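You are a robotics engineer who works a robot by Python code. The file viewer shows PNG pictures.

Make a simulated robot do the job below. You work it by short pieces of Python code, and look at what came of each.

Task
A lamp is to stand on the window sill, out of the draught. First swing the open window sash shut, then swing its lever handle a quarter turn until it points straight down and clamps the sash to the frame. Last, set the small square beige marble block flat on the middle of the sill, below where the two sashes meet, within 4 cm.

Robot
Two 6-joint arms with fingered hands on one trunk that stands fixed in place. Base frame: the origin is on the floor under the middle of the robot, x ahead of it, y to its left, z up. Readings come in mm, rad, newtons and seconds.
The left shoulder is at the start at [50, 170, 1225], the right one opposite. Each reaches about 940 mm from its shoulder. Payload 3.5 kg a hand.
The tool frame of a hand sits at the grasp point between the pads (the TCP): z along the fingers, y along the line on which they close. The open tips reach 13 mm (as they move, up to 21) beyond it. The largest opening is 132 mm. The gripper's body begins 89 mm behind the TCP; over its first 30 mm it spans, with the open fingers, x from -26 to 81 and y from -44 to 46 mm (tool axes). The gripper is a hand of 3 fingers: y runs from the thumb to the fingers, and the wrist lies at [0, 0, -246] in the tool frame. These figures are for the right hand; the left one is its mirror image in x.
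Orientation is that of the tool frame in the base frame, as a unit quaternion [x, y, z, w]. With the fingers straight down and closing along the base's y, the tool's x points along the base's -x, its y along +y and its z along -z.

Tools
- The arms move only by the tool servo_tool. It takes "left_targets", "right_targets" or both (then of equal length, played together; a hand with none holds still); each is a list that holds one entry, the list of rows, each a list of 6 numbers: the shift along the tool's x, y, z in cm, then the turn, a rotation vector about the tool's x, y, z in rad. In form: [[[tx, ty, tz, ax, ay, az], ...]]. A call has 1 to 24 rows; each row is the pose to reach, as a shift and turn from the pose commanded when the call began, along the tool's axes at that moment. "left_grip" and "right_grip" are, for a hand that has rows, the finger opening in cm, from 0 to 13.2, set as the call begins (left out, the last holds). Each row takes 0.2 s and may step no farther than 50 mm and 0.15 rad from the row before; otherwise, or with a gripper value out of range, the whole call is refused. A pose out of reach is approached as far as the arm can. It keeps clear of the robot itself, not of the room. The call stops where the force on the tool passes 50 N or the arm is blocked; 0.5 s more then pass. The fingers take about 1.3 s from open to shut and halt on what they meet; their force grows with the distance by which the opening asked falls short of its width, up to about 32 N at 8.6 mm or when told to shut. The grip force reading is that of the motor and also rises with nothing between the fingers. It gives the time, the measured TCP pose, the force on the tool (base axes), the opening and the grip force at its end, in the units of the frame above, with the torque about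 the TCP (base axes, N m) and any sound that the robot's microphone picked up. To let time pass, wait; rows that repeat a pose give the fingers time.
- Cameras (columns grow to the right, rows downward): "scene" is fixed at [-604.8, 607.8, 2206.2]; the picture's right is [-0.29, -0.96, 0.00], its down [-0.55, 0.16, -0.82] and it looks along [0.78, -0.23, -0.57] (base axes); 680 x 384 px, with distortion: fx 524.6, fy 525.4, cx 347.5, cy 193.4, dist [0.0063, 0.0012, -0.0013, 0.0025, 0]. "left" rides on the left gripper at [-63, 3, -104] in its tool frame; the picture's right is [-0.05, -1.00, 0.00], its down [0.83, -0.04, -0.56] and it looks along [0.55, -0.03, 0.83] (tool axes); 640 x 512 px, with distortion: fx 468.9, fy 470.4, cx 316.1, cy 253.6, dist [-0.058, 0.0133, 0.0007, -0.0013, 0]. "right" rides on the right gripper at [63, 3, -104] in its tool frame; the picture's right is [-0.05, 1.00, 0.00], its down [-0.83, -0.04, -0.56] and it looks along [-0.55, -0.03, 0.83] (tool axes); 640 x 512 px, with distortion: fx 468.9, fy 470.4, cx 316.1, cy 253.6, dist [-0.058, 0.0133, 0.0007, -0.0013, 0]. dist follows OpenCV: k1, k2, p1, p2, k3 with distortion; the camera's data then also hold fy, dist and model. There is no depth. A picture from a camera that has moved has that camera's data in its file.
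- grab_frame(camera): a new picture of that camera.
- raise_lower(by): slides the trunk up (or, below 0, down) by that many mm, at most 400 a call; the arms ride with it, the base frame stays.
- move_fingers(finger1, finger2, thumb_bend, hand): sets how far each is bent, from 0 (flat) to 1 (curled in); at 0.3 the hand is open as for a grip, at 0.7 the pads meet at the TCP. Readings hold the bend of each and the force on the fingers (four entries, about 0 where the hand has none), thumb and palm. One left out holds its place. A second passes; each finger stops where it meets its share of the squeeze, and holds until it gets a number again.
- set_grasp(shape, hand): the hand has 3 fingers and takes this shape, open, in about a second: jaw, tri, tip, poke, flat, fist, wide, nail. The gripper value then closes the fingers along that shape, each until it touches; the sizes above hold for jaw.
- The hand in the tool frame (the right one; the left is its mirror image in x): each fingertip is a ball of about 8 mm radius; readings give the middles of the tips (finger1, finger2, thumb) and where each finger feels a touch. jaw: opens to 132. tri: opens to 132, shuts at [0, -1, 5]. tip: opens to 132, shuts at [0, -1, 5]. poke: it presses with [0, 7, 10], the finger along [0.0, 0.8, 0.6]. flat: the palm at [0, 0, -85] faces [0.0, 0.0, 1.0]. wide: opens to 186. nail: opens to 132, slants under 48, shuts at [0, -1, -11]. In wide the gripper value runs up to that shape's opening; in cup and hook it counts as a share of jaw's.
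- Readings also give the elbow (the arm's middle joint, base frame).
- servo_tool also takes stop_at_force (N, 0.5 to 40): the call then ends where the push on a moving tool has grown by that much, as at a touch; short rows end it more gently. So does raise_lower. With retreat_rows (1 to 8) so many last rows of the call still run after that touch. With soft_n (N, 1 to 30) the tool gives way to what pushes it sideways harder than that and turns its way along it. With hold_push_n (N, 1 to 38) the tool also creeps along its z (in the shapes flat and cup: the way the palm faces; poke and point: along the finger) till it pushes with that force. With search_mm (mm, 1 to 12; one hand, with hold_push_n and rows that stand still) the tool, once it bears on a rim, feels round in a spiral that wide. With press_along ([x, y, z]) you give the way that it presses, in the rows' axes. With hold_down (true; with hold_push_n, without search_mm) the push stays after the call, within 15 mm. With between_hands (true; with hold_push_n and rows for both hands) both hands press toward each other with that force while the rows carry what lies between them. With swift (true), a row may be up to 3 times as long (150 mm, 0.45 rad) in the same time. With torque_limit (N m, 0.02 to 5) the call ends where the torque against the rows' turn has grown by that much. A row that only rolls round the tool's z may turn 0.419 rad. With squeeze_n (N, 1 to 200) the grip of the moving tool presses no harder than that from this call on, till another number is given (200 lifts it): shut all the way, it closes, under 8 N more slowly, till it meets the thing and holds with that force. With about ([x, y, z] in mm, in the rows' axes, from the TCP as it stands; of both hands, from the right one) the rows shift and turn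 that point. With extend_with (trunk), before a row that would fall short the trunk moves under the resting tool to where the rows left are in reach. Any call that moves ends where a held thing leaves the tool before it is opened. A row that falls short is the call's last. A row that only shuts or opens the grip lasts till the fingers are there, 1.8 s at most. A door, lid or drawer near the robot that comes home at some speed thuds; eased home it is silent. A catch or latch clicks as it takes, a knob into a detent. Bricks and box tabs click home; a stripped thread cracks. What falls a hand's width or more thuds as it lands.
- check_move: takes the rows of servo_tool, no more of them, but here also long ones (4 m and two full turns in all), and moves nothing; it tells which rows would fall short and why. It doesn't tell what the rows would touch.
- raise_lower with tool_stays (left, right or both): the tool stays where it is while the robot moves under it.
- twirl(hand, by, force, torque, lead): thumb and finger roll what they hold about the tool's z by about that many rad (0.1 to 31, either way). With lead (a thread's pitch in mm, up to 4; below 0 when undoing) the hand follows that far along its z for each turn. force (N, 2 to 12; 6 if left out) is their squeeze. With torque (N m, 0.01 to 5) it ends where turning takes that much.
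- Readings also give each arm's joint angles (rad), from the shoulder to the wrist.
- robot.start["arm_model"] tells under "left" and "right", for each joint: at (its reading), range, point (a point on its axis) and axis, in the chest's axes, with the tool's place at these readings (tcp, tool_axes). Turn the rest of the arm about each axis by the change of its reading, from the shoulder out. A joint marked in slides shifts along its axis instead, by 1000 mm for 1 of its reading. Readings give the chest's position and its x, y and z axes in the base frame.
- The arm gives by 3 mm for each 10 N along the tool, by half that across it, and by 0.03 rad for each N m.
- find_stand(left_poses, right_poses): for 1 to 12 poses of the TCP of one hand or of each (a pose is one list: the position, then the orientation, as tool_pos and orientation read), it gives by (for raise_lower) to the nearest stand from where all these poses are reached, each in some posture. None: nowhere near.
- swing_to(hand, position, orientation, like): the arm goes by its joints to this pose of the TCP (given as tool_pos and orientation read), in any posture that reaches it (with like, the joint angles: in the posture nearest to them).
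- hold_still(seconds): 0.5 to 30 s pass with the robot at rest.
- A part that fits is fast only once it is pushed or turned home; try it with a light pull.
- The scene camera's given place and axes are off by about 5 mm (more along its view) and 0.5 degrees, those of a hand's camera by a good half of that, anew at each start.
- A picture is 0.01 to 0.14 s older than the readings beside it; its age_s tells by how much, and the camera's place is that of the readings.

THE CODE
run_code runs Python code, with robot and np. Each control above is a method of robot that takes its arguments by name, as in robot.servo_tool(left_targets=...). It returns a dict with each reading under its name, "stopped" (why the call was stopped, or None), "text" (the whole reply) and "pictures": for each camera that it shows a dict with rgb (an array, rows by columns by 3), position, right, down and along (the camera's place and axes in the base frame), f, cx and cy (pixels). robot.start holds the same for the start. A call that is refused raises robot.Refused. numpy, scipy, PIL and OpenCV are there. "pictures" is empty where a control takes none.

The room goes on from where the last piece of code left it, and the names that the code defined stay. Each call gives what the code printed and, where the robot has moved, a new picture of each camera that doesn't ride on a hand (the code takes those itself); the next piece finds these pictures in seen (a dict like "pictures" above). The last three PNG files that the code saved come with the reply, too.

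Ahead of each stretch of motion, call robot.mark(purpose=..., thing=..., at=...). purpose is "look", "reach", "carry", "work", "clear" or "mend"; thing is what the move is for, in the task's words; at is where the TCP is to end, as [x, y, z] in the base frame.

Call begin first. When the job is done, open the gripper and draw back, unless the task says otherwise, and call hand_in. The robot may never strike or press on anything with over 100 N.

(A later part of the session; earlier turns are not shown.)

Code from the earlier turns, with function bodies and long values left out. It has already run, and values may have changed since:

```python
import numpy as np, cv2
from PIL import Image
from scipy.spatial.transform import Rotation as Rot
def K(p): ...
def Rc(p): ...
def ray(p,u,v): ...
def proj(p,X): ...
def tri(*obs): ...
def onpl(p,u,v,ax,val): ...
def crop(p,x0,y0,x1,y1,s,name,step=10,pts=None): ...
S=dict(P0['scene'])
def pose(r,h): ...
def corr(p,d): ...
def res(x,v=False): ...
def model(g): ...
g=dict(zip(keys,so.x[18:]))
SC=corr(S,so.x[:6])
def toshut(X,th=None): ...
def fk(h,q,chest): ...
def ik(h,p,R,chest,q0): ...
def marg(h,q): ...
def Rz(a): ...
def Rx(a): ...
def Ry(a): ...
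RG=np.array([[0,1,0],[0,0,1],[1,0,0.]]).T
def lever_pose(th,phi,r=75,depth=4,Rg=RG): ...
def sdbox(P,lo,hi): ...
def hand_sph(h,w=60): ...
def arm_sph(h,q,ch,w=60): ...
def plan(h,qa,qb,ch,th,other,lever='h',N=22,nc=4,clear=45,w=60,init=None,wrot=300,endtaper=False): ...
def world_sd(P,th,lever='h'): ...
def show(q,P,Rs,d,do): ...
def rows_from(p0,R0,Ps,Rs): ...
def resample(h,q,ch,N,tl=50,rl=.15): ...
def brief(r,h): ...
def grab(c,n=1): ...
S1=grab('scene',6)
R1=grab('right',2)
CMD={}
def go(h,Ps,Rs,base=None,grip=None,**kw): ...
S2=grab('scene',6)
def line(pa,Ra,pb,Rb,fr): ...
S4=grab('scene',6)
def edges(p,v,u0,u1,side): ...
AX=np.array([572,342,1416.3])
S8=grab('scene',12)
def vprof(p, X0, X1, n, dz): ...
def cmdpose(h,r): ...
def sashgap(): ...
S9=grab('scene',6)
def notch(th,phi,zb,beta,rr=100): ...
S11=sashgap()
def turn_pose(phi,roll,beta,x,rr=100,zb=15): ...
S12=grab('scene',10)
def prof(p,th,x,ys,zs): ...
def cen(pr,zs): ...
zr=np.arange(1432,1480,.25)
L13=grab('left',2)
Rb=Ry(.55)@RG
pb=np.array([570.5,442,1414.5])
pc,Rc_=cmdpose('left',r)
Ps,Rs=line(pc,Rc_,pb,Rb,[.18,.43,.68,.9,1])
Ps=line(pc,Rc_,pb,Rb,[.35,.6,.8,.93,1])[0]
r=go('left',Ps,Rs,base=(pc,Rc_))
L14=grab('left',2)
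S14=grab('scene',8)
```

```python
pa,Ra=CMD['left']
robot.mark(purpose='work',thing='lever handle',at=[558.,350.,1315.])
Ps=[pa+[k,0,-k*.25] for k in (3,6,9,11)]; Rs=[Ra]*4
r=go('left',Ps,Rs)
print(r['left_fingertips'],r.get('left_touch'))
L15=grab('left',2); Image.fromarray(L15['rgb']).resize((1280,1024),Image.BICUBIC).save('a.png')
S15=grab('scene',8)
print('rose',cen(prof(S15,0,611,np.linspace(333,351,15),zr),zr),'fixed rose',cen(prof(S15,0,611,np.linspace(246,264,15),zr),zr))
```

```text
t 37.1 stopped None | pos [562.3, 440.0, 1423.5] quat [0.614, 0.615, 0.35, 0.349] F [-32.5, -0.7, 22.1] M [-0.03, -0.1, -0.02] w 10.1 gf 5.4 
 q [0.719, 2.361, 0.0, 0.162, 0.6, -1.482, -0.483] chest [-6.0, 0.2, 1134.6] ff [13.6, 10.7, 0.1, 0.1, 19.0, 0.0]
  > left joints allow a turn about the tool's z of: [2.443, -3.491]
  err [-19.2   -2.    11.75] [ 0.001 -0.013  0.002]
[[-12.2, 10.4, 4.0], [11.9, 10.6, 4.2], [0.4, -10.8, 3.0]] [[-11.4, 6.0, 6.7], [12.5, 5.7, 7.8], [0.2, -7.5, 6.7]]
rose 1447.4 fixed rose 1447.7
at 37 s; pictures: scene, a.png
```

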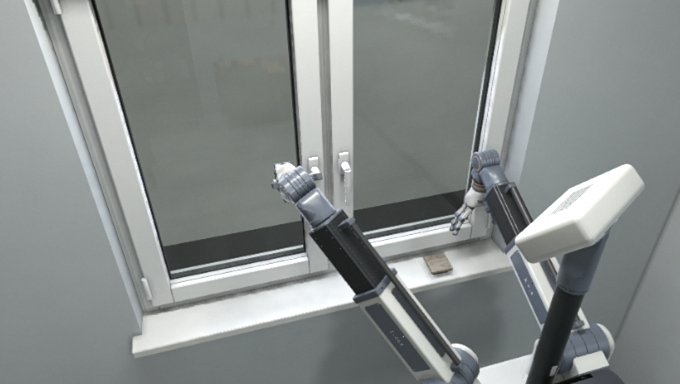

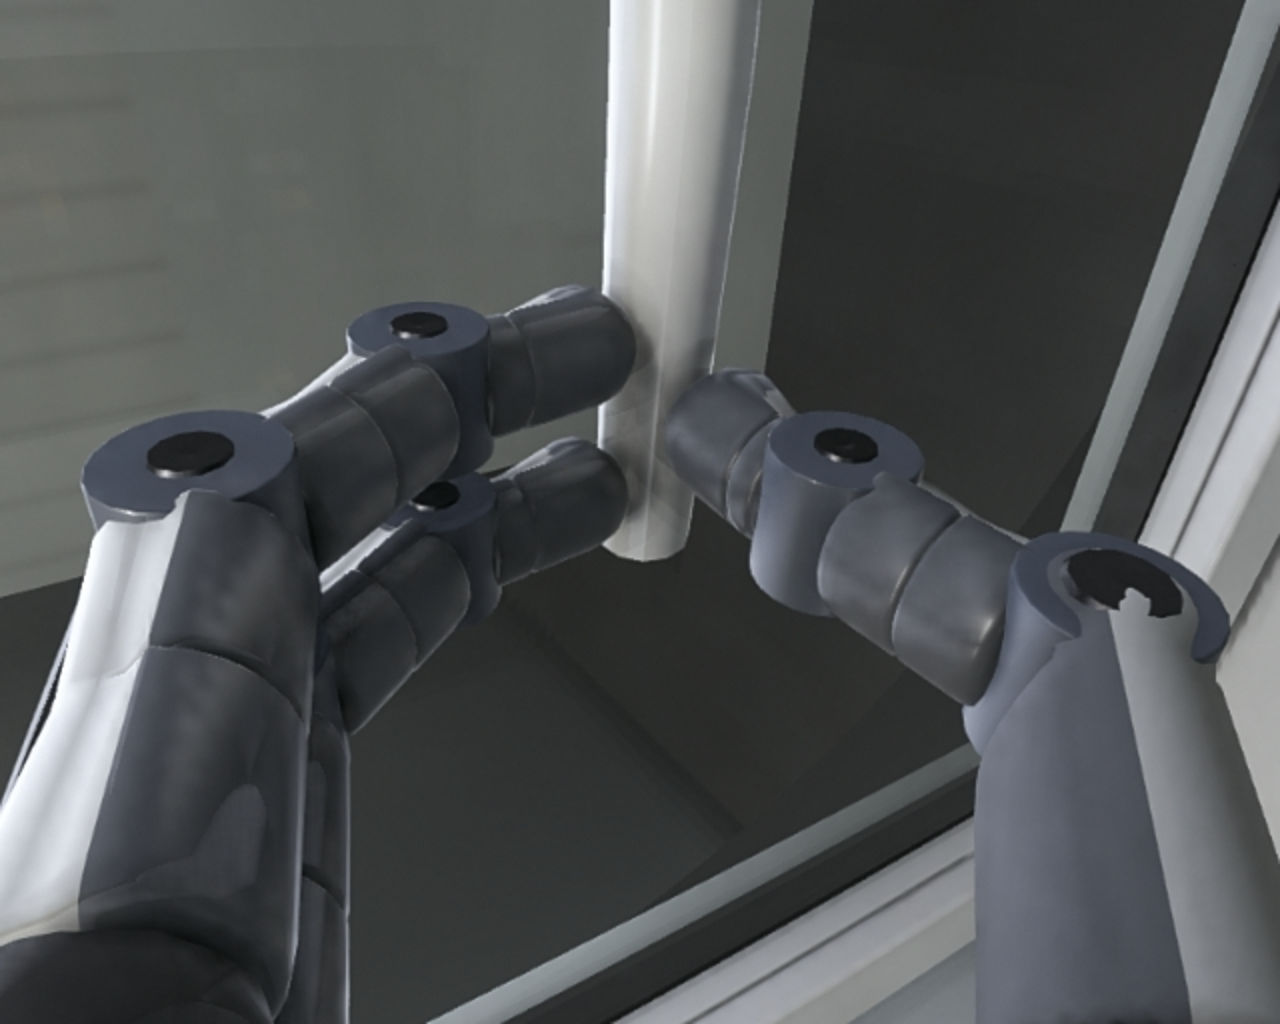

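```python
pa,Ra=CMD['left']
Ps=[np.array([x,442,z]) for x,z in [(577.5,1411.5),(574,1410),(572.5,1407.5),(572,1405),(572,1403)]]; Rs=[Ra]*5
r=go('left',Ps,Rs)
print(r['left_fingertips'],r.get('left_touch'))
L16=grab('left',2); Image.fromarray(L16['rgb']).resize((1280,1024),Image.BICUBIC).save('a.png')
def tipof(pc,uv):
    o,d=ray(pc,*uv); return o+d*(570-o[0])/d[0]
```

```text
t 38.3 stopped None | pos [559.7, 439.3, 1418.2] quat [0.61, 0.614, 0.355, 0.353] F [-17.4, 3.4, 30.3] M [-0.09, -0.42, 0.0] w 9.1 gf 4.6 
 q [0.731, 2.358, 0.0, 0.154, 0.614, -1.47, -0.49] chest [-2.8, -0.6, 1133.5] ff [19.0, 13.7, 0.0, 0.0, 3.4, 0.0]
  > left joints allow a turn about the tool's z of: [2.443, -3.491]
  err [-12.3  -2.7  15.2] [-0.    -0.028  0.006]
[[-12.1, 14.1, 4.5], [11.5, 12.8, 5.1], [0.4, -8.5, 2.6]] [[-12.8, 10.2, 8.2], [10.8, 9.0, 8.0], [0.2, -2.7, 7.6]]
at 38 s; pictures: scene, a.png
```

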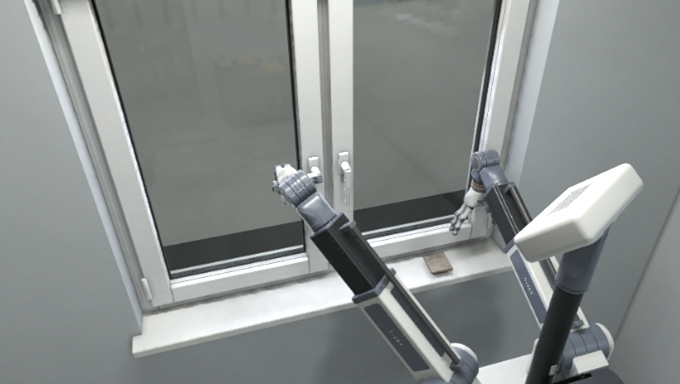

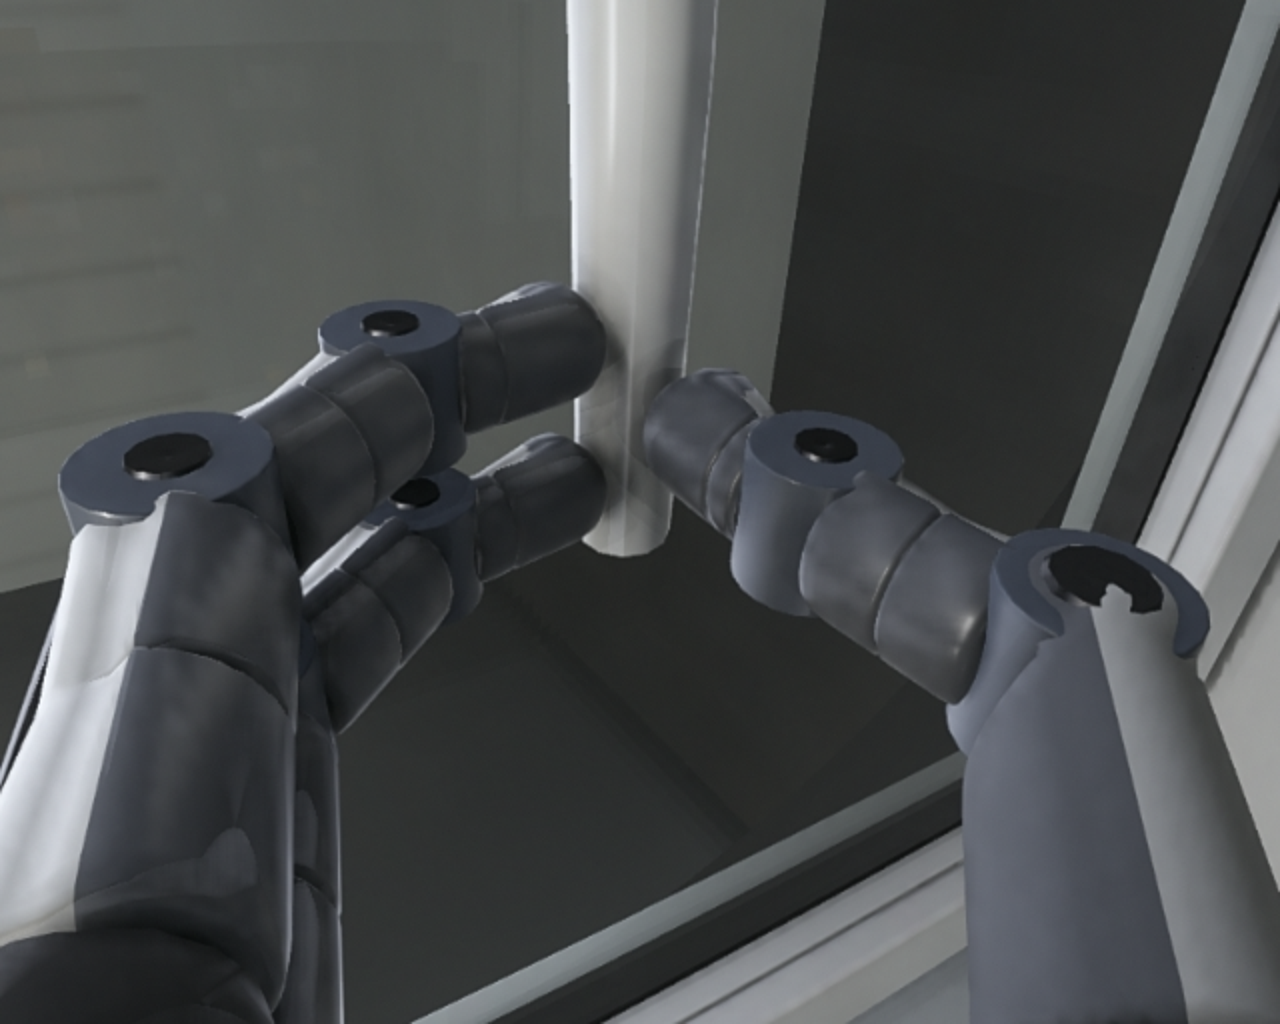

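```python
def barang(pc,top,tip):
    a=tipof(pc,top);b=tipof(pc,tip); print(a,b,'slope deg',round(np.degrees(np.arctan2(a[2]-b[2],b[1]-a[1])),2),'tip deg',round(np.degrees(np.arctan2(AX[2]-b[2],b[1]-AX[1])),2))
barang(L14,(336,2),(319,272)); barang(L15,(342,2),(323.5,275)); barang(L16,(320.5,2),(313,273))
```

```text
[ 570.     387.428 1415.859] [ 570.     461.709 1415.419] slope deg 0.34 tip deg 0.42
[ 570.     388.665 1416.584] [ 570.     462.407 1416.274] slope deg 0.24 tip deg 0.01
[ 570.     389.585 1414.632] [ 570.     464.285 1412.22 ] slope deg 1.85 tip deg 1.91
at 38 s; pictures: none, as the robot has not moved
```

```python
pa,Ra=CMD['left']; PA0,RA0=pa.copy(),Ra.copy()
def rot_cmd(f,extra=0.):
    return AX+Rx(-f)@(PA0-AX),Rx(-f-extra)@RA0
ph=np.cumsum([.04,.08,.09,.09,.09,.09,.09,.09,.08,.05])
T_=[rot_cmd(f,min(.03,f*.3)) for f in ph]
r=go('left',[t[0] for t in T_],[t[1] for t in T_])
print(r['left_fingertips'],r.get('left_touch'))
L17=grab('left',2); Image.fromarray(L17['rgb']).resize((1280,1024),Image.BICUBIC).save('a.png')
```

```text
t 40.7 stopped None | pos [559.4, 411.8, 1347.8] quat [0.424, 0.699, 0.08, 0.57] F [-18.1, 15.9, 24.9] M [0.02, -0.34, 0.22] w 8.9 gf 5.3 
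 q [0.833, 2.157, 0.0, 0.117, 1.1, -1.503, -0.023] chest [-3.2, 1.3, 1133.2] ff [16.2, 14.6, 0.1, 0.0, 3.8, 0.1]
  > left joints allow a turn about the tool's z of: [2.967, -2.967]
  err [-12.6     8.863  11.896] [ 0.003 -0.024  0.011]
[[-12.1, 14.1, 4.5], [11.5, 12.8, 5.1], [0.4, -8.5, 2.6]] [[-11.7, 10.2, 7.5], [11.0, 9.6, 8.5], [-0.1, -3.6, 7.7]]
at 41 s; pictures: scene, a.png
```

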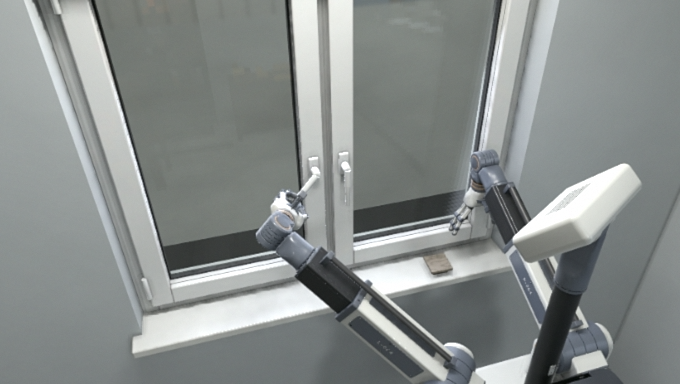

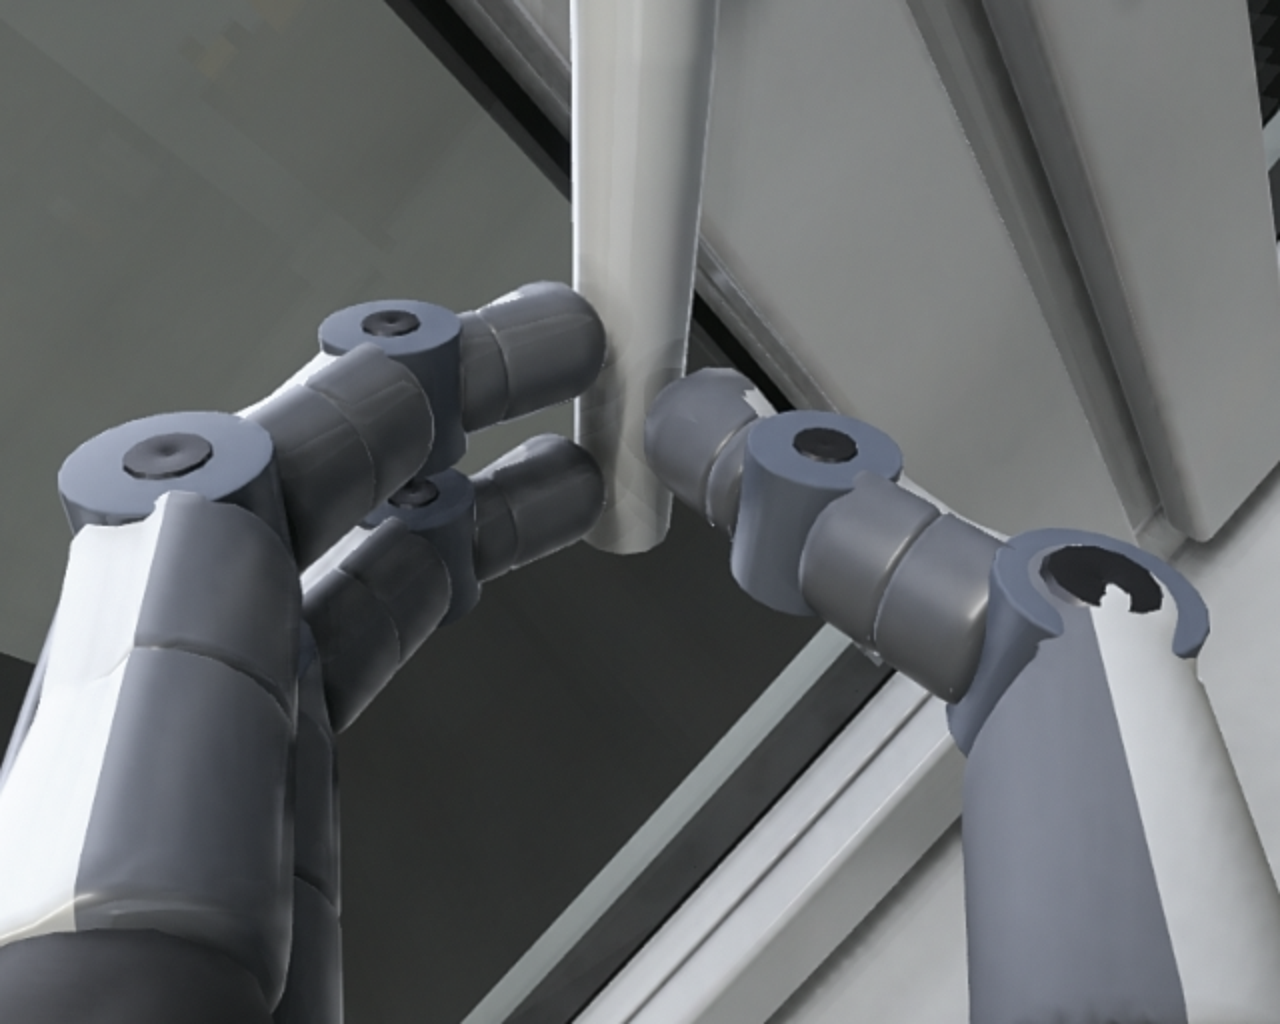

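```python
barang(L17,(322,2),(313,272))
ph2=ph[-1]+np.cumsum([.05,.09,.09,.09,.09,.09,.09,.075,.05,.025,.01]); print(ph2[-1])
T_=[rot_cmd(f,.03) for f in ph2]
print(robot.check_move(left_targets=[rows_from(*CMD['left'],[t[0] for t in T_],[t[1] for t in T_])])['text'])
r=go('left',[t[0] for t in T_],[t[1] for t in T_])
print(r['left_fingertips'],r.get('left_touch'))
L18=grab('left',2); Image.fromarray(L18['rgb']).resize((1280,1024),Image.BICUBIC).save('a.png')
S18=grab('scene',6); crop(S18,270,140,370,235,10,'b.png',5)
```

```text
[ 570.     372.935 1383.615] [ 570.     422.358 1329.05 ] slope deg 47.83 tip deg 47.35
1.54
every row is in reach
left fingertips at the last pose, as now bent (base frame): [[583.0, 340.0, 1328.0], [583.0, 340.0, 1304.0], [569.0, 323.0, 1316.0]]
t 43.4 stopped None | pos [561.6, 346.9, 1319.7] quat [0.184, 0.683, -0.184, 0.683] F [-21.2, 31.1, 7.1] M [0.06, -0.09, 0.37] w 10.3 gf 4.7 
 q [0.775, 1.986, 0.0, 0.042, 1.457, -1.326, 0.428] chest [-2.7, 3.9, 1133.9] ff [14.3, 16.6, 0.1, 0.1, 9.0, 0.0]
  > left joints allow a turn about the tool's z of: [3.316, -2.443]
  > heard: thud
  err [-10.4    15.115   3.762] [-0.001 -0.     0.024]
[[-11.7, 14.2, 7.1], [11.7, 15.2, 5.0], [0.8, -9.2, 1.6]] [[-12.3, 10.6, 7.8], [11.7, 11.4, 6.7], [-0.1, -2.8, 6.1]]
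at 43 s; pictures: scene, a.png, b.png
```

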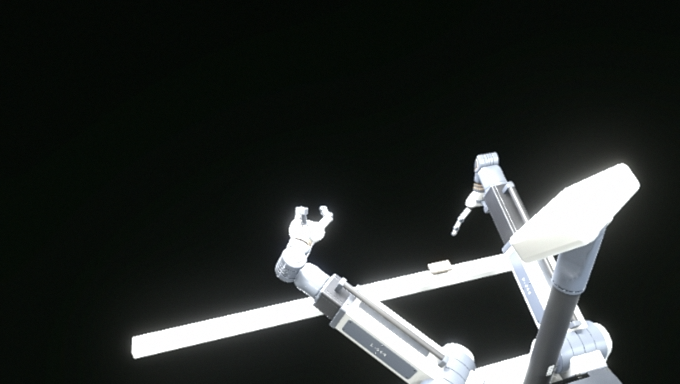

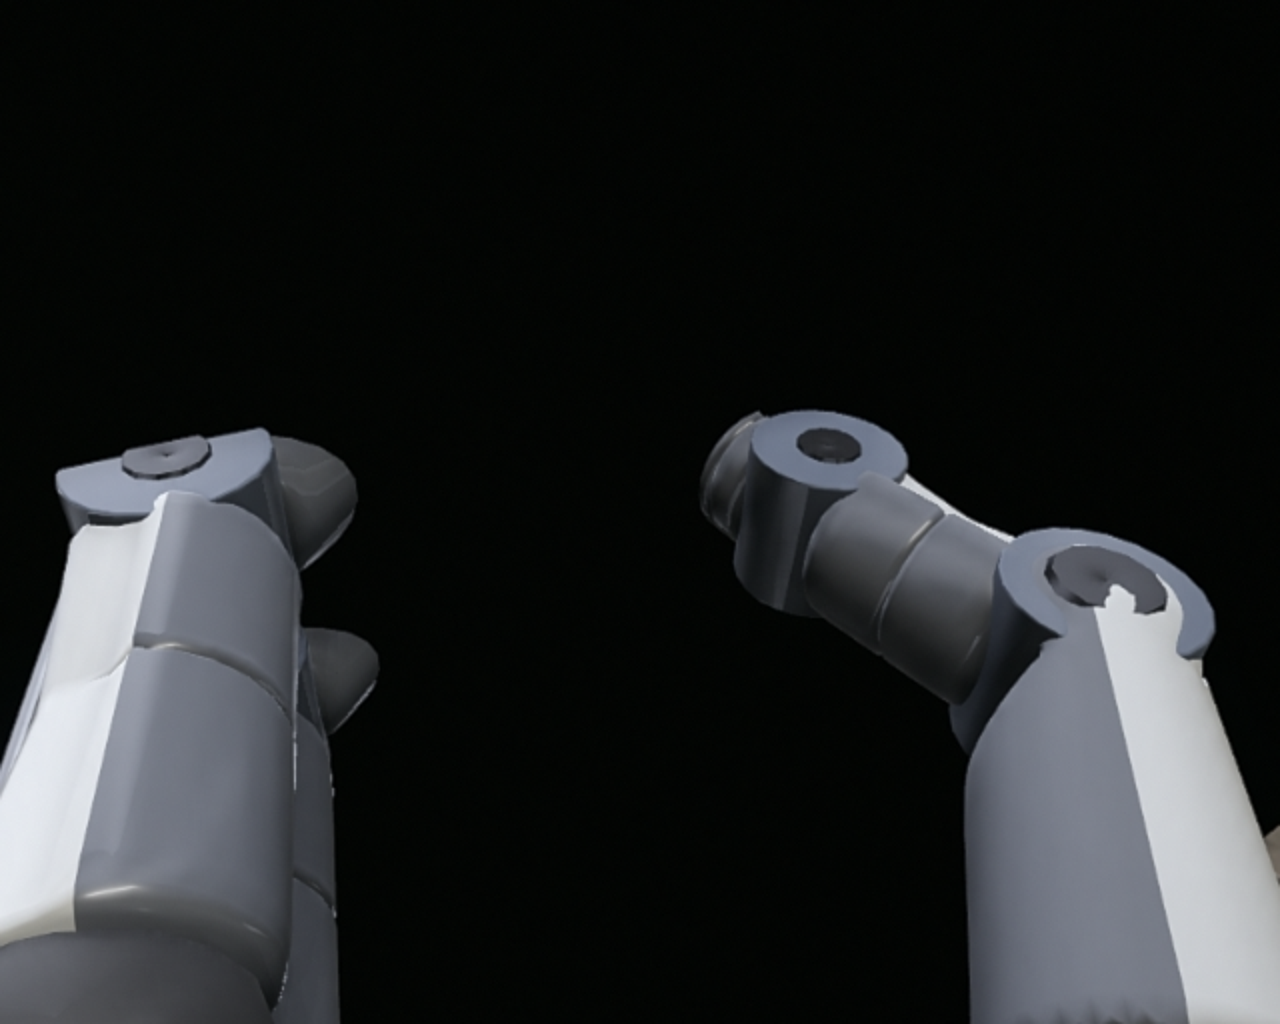

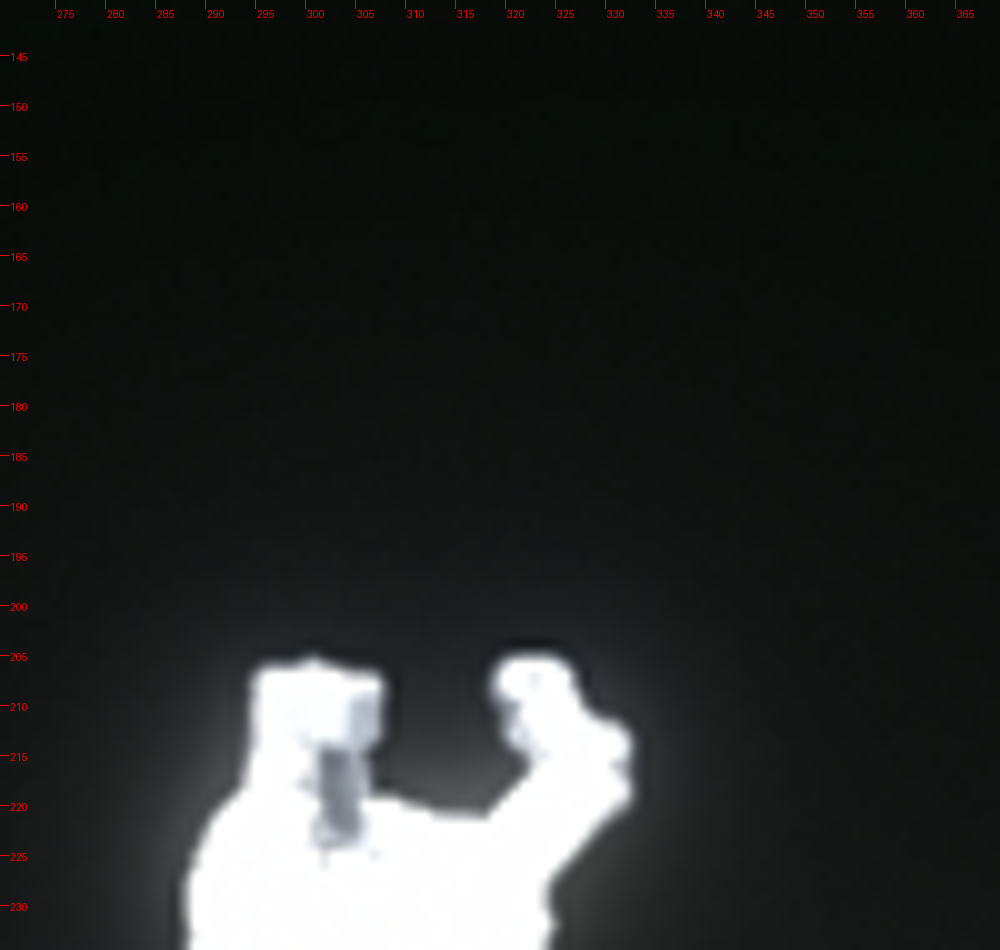

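```python
print(r['text'])
for c in ['scene','left','right']:
    p=robot.grab_frame(camera=c)['pictures'][c]; print(c,p['rgb'].mean(),p['age_s'],p['position'])
    Image.fromarray(p['rgb']).save(c+'_n.png')
```

```text
time: 43.4
left_tool_pos: [561.6, 346.9, 1319.7]
left_orientation: [0.184, 0.683, -0.184, 0.683]
left_wrist_force: [-21.2, 31.1, 7.1]
left_moment: [0.06, -0.09, 0.37]
left_width: 10.3
left_grasp_force: 4.7
left_shape: jaw
left_bend: [0.66, 0.66, 0.68]
left_finger forces: [14.3, 16.6, 0.1, 0.1, 9.0, 0.0]
left_fingertips: [[-11.7, 14.2, 7.1], [11.7, 15.2, 5.0], [0.8, -9.2, 1.6]]
left_touch: [[-12.3, 10.6, 7.8], [11.7, 11.4, 6.7], [-0.1, -2.8, 6.1]]
left_joint angles: [0.775, 1.986, 0.0, 0.042, 1.457, -1.326, 0.428]
left_elbow: [286.6, 406.0, 1283.6]
right_tool_pos: [558.9, -166.9, 1131.4]
right_orientation: [0.0, 1.0, -0.002, 0.002]
right_wrist_force: [0.1, 0.3, 0.2]
right_moment: [-0.01, 0.01, 0.02]
right_width: 131.9
right_grasp_force: 0.0
right_shape: jaw
right_bend: [0.3, 0.3, 0.3]
right_finger forces: [0.1, 0.0, 0.0, 0.0, 0.0, 0.0]
right_fingertips: [[12.4, 73.9, 5.0], [-12.3, 73.5, 4.8], [-0.2, -75.0, 3.9]]
right_joint angles: [0.003, 2.011, 0.0, 0.145, 0.002, -2.011, -1.574]
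right_elbow: [469.8, -170.2, 1334.5]
left joints allow a turn about the tool's z of: [3.316, -2.443]
trunk travel left (down, up): [-619.0, 91.0]
chest position: [-2.7, 3.9, 1133.9]
chest axes: [[1.0, 0.0003, 0.0025], [-0.0003, 1.0, -0.0041], [-0.0025, 0.0041, 1.0]]
heard: thud
scene 44.50917585784314 0.063 [-604.8  607.8 2206.2]
left 38.55813700358073 0.014 [ 472.3  403.6 1381. ]
right 29.18122762044271 0.024 [ 496.5 -164.  1234.1]
at 43 s; pictures: scene_n.png, left_n.png, right_n.png
```

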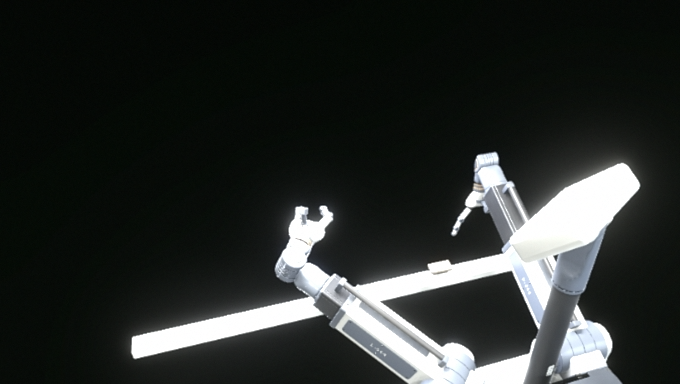

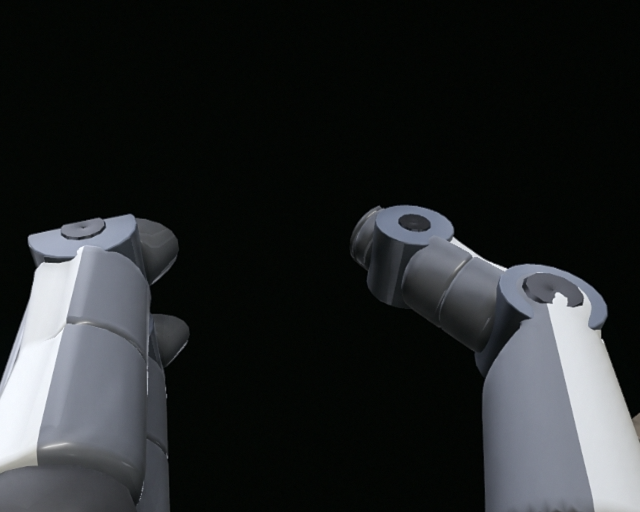

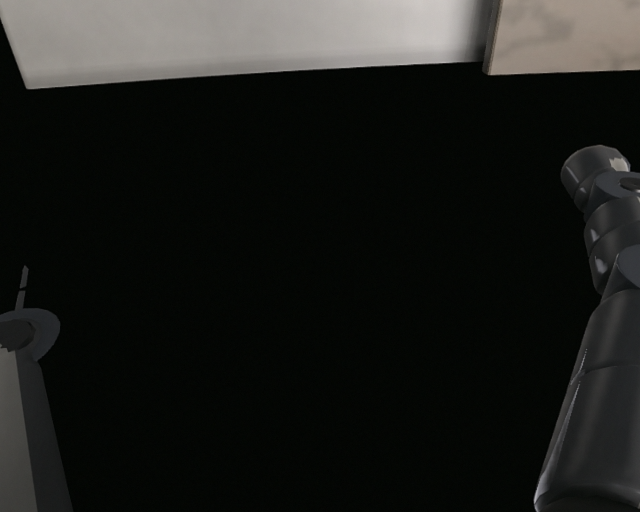

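```python
r18=r
T_=[rot_cmd(f,.03) for f in (1.555,1.57)]
r=go('left',[t[0] for t in T_],[t[1] for t in T_])
print(r['left_fingertips'],r.get('left_touch'))
for rr_ in (r18,r):
    p,R=pose(rr_,'left'); print((p+np.array(rr_['left_fingertips'])@R.T).round(1))
```

```text
t 44.4 stopped stopped in row 2 (left hand): the held thing left the tool; the commanded pose is now the measured one | pos [576.6, 326.5, 1315.6] quat [0.186, 0.68, -0.2, 0.68] F [3.0, 1.2, 0.2] M [0.0, 0.01, -0.05] w 2.1 gf 0.0 
 q [0.737, 1.974, 0.0, 0.044, 1.464, -1.311, 0.433] chest [1.8, 0.0, 1133.1] ff [1.6, 2.2, 0.0, 0.0, 0.0, 0.0]
  > left joints allow a turn about the tool's z of: [3.316, -2.443]
  > stopped in row 2 (left hand): the held thing left the tool; the commanded pose is now the measured one
  err [ 4.6   -2.28  -0.689] [ 0.01   0.005 -0.003]
[[-12.3, 11.4, 6.4], [11.2, 12.3, 6.6], [0.5, -9.7, 3.5]] [[-10.5, 15.3, -8.7], [12.5, 17.2, -6.8], None]
[[ 574.9  355.6 1331.4]
 [ 573.6  357.5 1308. ]
 [ 558.4  338.1 1318.9]]
[[ 588.1  333.1 1327.7]
 [ 588.6  333.3 1304.2]
 [ 574.5  316.4 1315.3]]
at 44 s; pictures: scene
```

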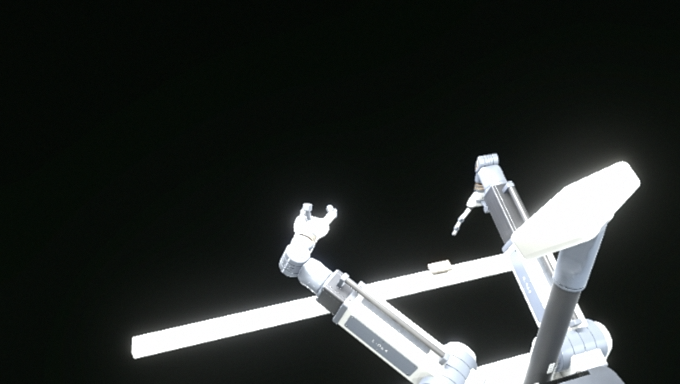

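```python
print(r['text'])
p,R=pose(r,'left')
for t in r['left_touch']:
    if t is not None: print('touch',(p+R@np.array(t)).round(1))
print('bar (572,342) in tool',R.T@(np.array([572,342,p[2]])-p))
p,R=pose(r18,'left')
for t in r18['left_touch']: print('touch18',(p+R@np.array(t)).round(1))
# bar centre in the tool frame, state 17 (seen) -> state 18
p17=np.array([559.4,411.8,1347.8]);R17=Rot.from_quat([0.424,0.699,0.08,0.57]).as_matrix()
a=np.radians(47.5); b17=AX+Rx(-a)@np.array([0,98,0]); bt=R17.T@(b17-p17); print(bt, 'state 18 bar',p+R@(bt+[0,.4,.2]))
Image.fromarray(grab('left')['rgb']).save('a.png')
```

```text
time: 44.4
left_tool_pos: [576.6, 326.5, 1315.6]
left_orientation: [0.186, 0.68, -0.2, 0.68]
left_wrist_force: [3.0, 1.2, 0.2]
left_moment: [0.0, 0.01, -0.05]
left_width: 2.1
left_grasp_force: 0.0
left_shape: jaw
left_bend: [0.68, 0.67, 0.69]
left_finger forces: [1.6, 2.2, 0.0, 0.0, 0.0, 0.0]
left_fingertips: [[-12.3, 11.4, 6.4], [11.2, 12.3, 6.6], [0.5, -9.7, 3.5]]
left_touch: [[-10.5, 15.3, -8.7], [12.5, 17.2, -6.8], -]
left_joint angles: [0.737, 1.974, 0.0, 0.044, 1.464, -1.311, 0.433]
left_elbow: [300.1, 394.5, 1276.9]
right_tool_pos: [563.5, -170.3, 1128.3]
right_orientation: [-0.001, 1.0, 0.0, 0.0]
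right_wrist_force: [-0.7, -0.5, -0.5]
right_moment: [0.0, 0.01, -0.02]
right_width: 131.9
right_grasp_force: 0.0
right_shape: jaw
right_bend: [0.3, 0.3, 0.3]
right_finger forces: [0.0, 0.1, 0.0, 0.0, 0.0, 0.0]
right_fingertips: [[12.4, 73.9, 5.0], [-12.3, 73.5, 4.8], [-0.2, -75.0, 3.9]]
right_joint angles: [0.0, 2.011, 0.0, 0.147, 0.0, -2.011, -1.571]
right_elbow: [469.9, -169.6, 1335.7]
left joints allow a turn about the tool's z of: [3.316, -2.443]
trunk travel left (down, up): [-619.0, 91.0]
chest position: [1.8, 0.0, 1133.1]
chest axes: [[1.0, -0.0001, -0.0013], [0.0001, 1.0, -0.0004], [0.0013, 0.0004, 1.0]]
stopped in row 2 (left hand): the held thing left the tool; the commanded pose is now the measured one
touch [ 577.3  344.3 1325.8]
touch [ 579.8  344.5 1302.7]
bar (572,342) in tool [ -0.27   10.77  -12.056]
touch18 [ 573.7  352.1 1332. ]
touch18 [ 573.1  353.4 1308. ]
touch18 [ 565.5  341.4 1319.8]
[ 0.401  1.833 13.499] state 18 bar [ 574.567  341.949 1319.299]
at 44 s; pictures: a.png
```

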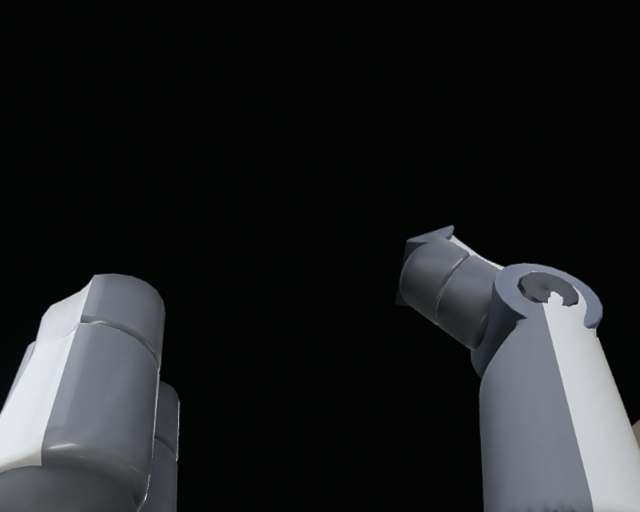

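```python
Sb=dict(S); Sb['rgb']=np.mean([k['rgb'].astype(float) for k in (S1,S2,S4,S8,S9,S11,S12)],0).astype(np.uint8)
c,s=np.cos(g['ba']),np.sin(g['ba'])
def B(i,j,z,w=75.6): return (g['bx']+w/2*(i*c-j*s),g['by']+w/2*(i*s+j*c),z)
pts=[B(i,j,z) for i,j in[(1,1),(1,-1),(-1,-1),(-1,1)] for z in (1007.3,998,974)]
crop(np.clip((Sb['rgb']/255.)**.7*300-20,0,255).astype(np.uint8),415,245,460,285,24,'a.png',5,proj(SC,pts))
for uv in [(447.3,271.3),(433,274.3),(440,272.8)]:
    print(uv,[onpl(SC,*uv,2,z).round(1) for z in (974,985,995)])
Rn=grab('right',3); crop(np.clip((Rn['rgb']/255.)**.7*300-20,0,255).astype(np.uint8),420,0,640,100,5,'b.png',10,proj(Rn,pts))
crop(np.clip((R1['rgb']/255.)**.7*300-20,0,255).astype(np.uint8),440,0,640,240,4,'c.png',10,proj(R1,pts))
```

```text
(447.3, 271.3) [array([529.1, -80.3, 974. ]), array([518.9, -74.2, 985. ]), array([509.7, -68.6, 995. ])]
(433, 274.3) [array([530.1, -28.7, 974. ]), array([520. , -23.1, 985. ]), array([510.7, -17.9, 995. ])]
(440, 272.8) [array([529.7, -54. , 974. ]), array([519.6, -48.1, 985. ]), array([510.4, -42.7, 995. ])]
at 44 s; pictures: a.png, b.png, c.png
```

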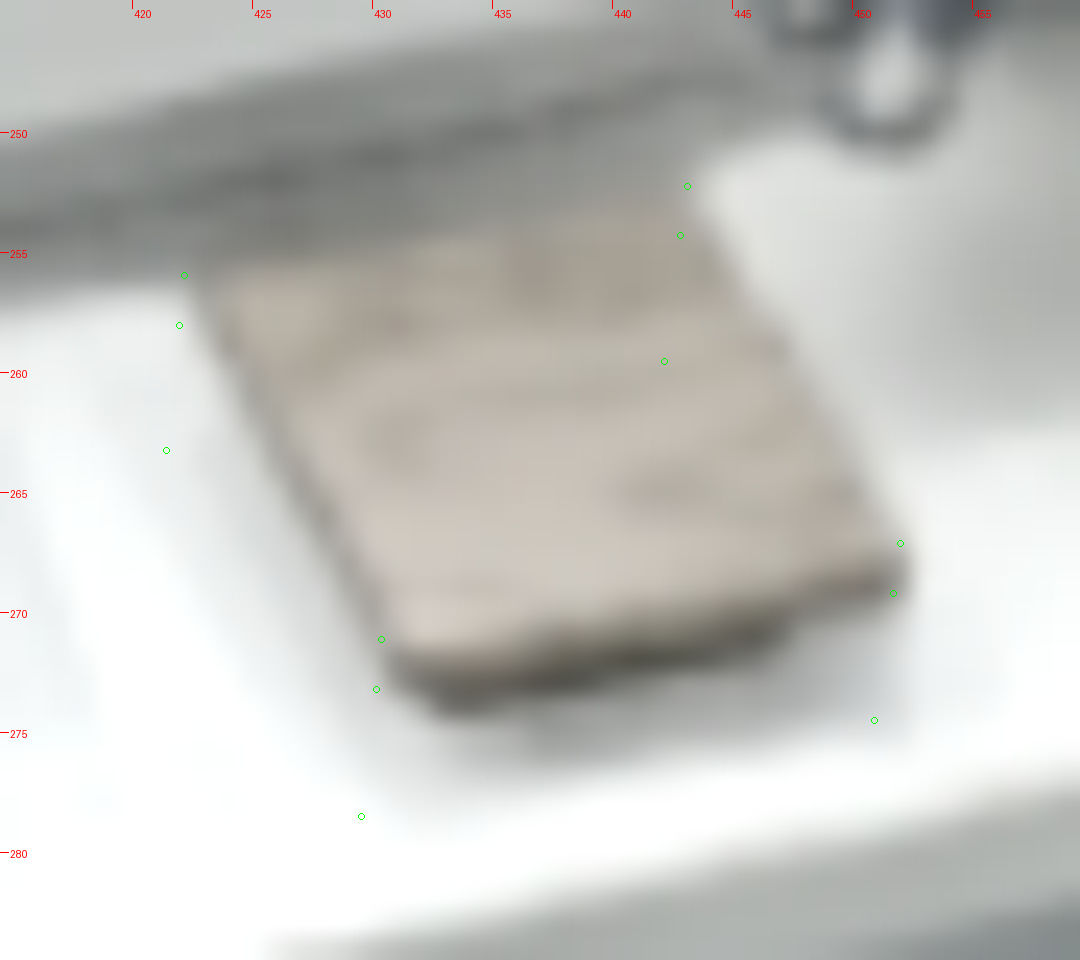

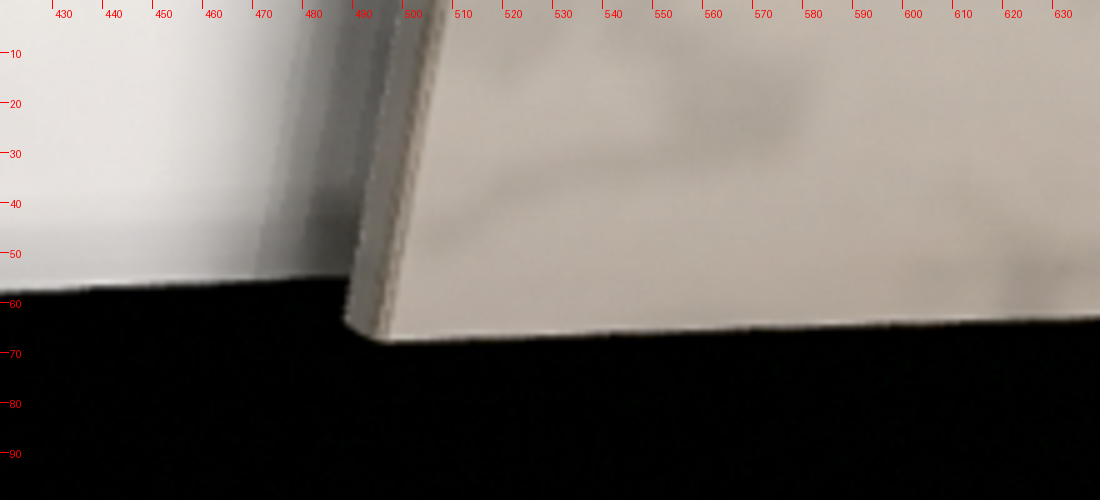

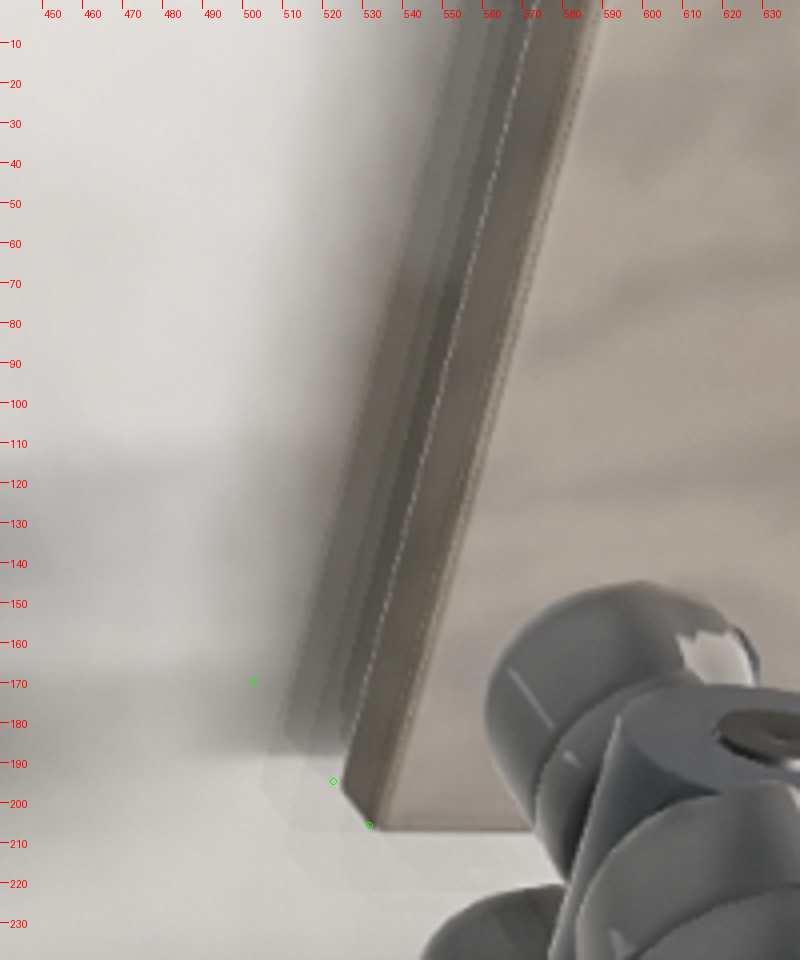

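```python
# sill height from where the black plane cuts the block top and the sill
xb=onpl(Rn,496,67.7,2,1006)[0]; print('plane x',xb,'slab bottom',onpl(Rn,488.5,64,0,xb),'sill',onpl(Rn,470,55.5,0,xb),'top edge',onpl(Rn,496,67.7,2,1006),onpl(Rn,507.5,1,2,1006))
pl,Rl=cmdpose('left',r); pr_,Rr_=cmdpose('right',r); print(pl,pr_)
ch=np.array(r['chest position'])
way=[pl+Rl@np.array(v) for v in [(0,3,-2),(0,8,-11),(0,10,-30),(0,12,-58)]]
park=np.array([440,490,1330.])
way+=[way[-1]+(park-way[-1])*f for f in (.2,.42,.63,.81,.94,1)]
Rls=[Rl]*10
RD=np.array([[-1,0,0],[0,1,0],[0,0,-1.]])
GAM=.12
RBK=Rz(-.05)@Ry(-GAM)@RD; print(RBK[:,2])
BK=np.array([551,-49,1001.7])
over=BK-RBK[:,2]*(4.5+52)
fr=[.02,.08,.18,.32,.48,.64,.78,.89,.97,1]
Prs,Rrs=line(pr_,Rr_,over,RBK,fr)
Prs=[p_+[0,0,14*np.sin(np.pi*f)] for p_,f in zip(Prs,fr)]
rl=rows_from(pl,Rl,way,Rls); rr=rows_from(pr_,Rr_,Prs,Rrs)
print(robot.check_move(left_targets=[rl],right_targets=[rr])['text'])
q=np.array(r['left_joint angles'])
for p_ in way:
    q=ik('left',p_,Rl,ch,q); print(p_.round(),marg('left',q).min().round(3))
```

```text
plane x 552.3456514012285 slab bottom [552.346 -86.221 997.848] sill [552.346 -89.248 976.838] top edge [ 552.346  -85.27  1006.   ] [ 524.354  -84.186 1006.   ]
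[ 574.537  327.572 1316.827] [ 561.943 -169.803 1129.217]
[ 0.12  -0.006 -0.993]
every row is in reach
left fingertips at the last pose, as now bent (base frame): [[451.0, 497.0, 1342.0], [452.0, 497.0, 1318.0], [439.0, 480.0, 1330.0]]
right fingertips at the last pose, as now bent (base frame): [[536.0, 25.0, 1052.0], [560.0, 24.0, 1054.0], [541.0, -124.0, 1054.0]]
[ 574.  331. 1317.] 0.044
[ 569.  340. 1317.] 0.047
[ 554.  352. 1316.] 0.044
[ 531.  368. 1316.] 0.042
[ 513.  393. 1319.] 0.05
[ 493.  419. 1322.] 0.062
[ 474.  445. 1325.] 0.075
[ 457.  467. 1327.] 0.087
[ 445.  483. 1329.] 0.097
[ 440.  490. 1330.] 0.101
at 44 s; pictures: scene
```

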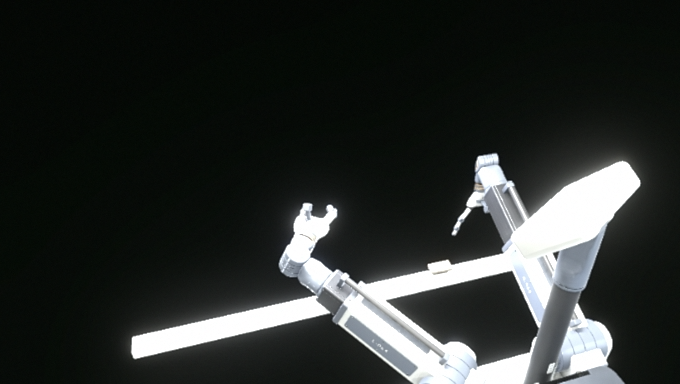

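```python
robot.mark(purpose='clear',thing='lever handle',at=[float(v) for v in park])
r=go('left',way,Rls,base=(pl,Rl),grip=3.4)
Image.fromarray(grab('left')['rgb']).save('a.png')
if not r['stopped']:
    robot.mark(purpose='reach',thing='small square beige marble block',at=[550.5,-49.,1006.])
    fr=[.06,.2,.38,.57,.75,.89,.97,1]
    Prs,Rrs=line(pr_,Rr_,over,RBK,fr); Prs=[p_+[0,0,14*np.sin(np.pi*f)] for p_,f in zip(Prs,fr)]
    r=go('right',Prs,Rrs,base=(pr_,Rr_),grip=10.5)
    R2=grab('right',2); Image.fromarray(R2['rgb']).resize((1280,1024),Image.BICUBIC).save('b.png')
```

```text
t 46.8 stopped None | pos [440.0, 491.3, 1332.1] quat [0.186, 0.68, -0.198, 0.681] F [0.3, -0.1, 0.2] M [0.03, 0.02, 0.03] w 34.4 gf 0.1 
 q [1.192, 1.957, 0.0, 0.103, 1.642, -1.728, 0.408] chest [1.6, 1.4, 1134.0] ff [0.0, 0.0, 0.0, 0.0, 0.0, 0.1]
  > left joints allow a turn about the tool's z of: [3.316, -2.443]
  err [0.  1.3 2.1] [0.    0.002 0.002]
t 49.5 stopped None | pos [542.8, -49.0, 1060.1] quat [0.023, 0.998, -0.003, 0.06] F [0.5, -0.2, 0.1] M [0.02, 0.02, 0.01] w 103.6 gf 0.0 
 q [-0.258, 1.911, 0.0, 0.089, -0.042, -1.796, -1.276] chest [1.5, 1.6, 1134.0] ff [0.0, 0.0, 0.0, 0.0, 0.1, 0.0]
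  > right joints allow a turn about the tool's z of: [4.189, -1.745]
  err [-1.445 -0.338  2.306] [-0.003 -0.     0.004]
at 49 s; pictures: scene, a.png, b.png
```

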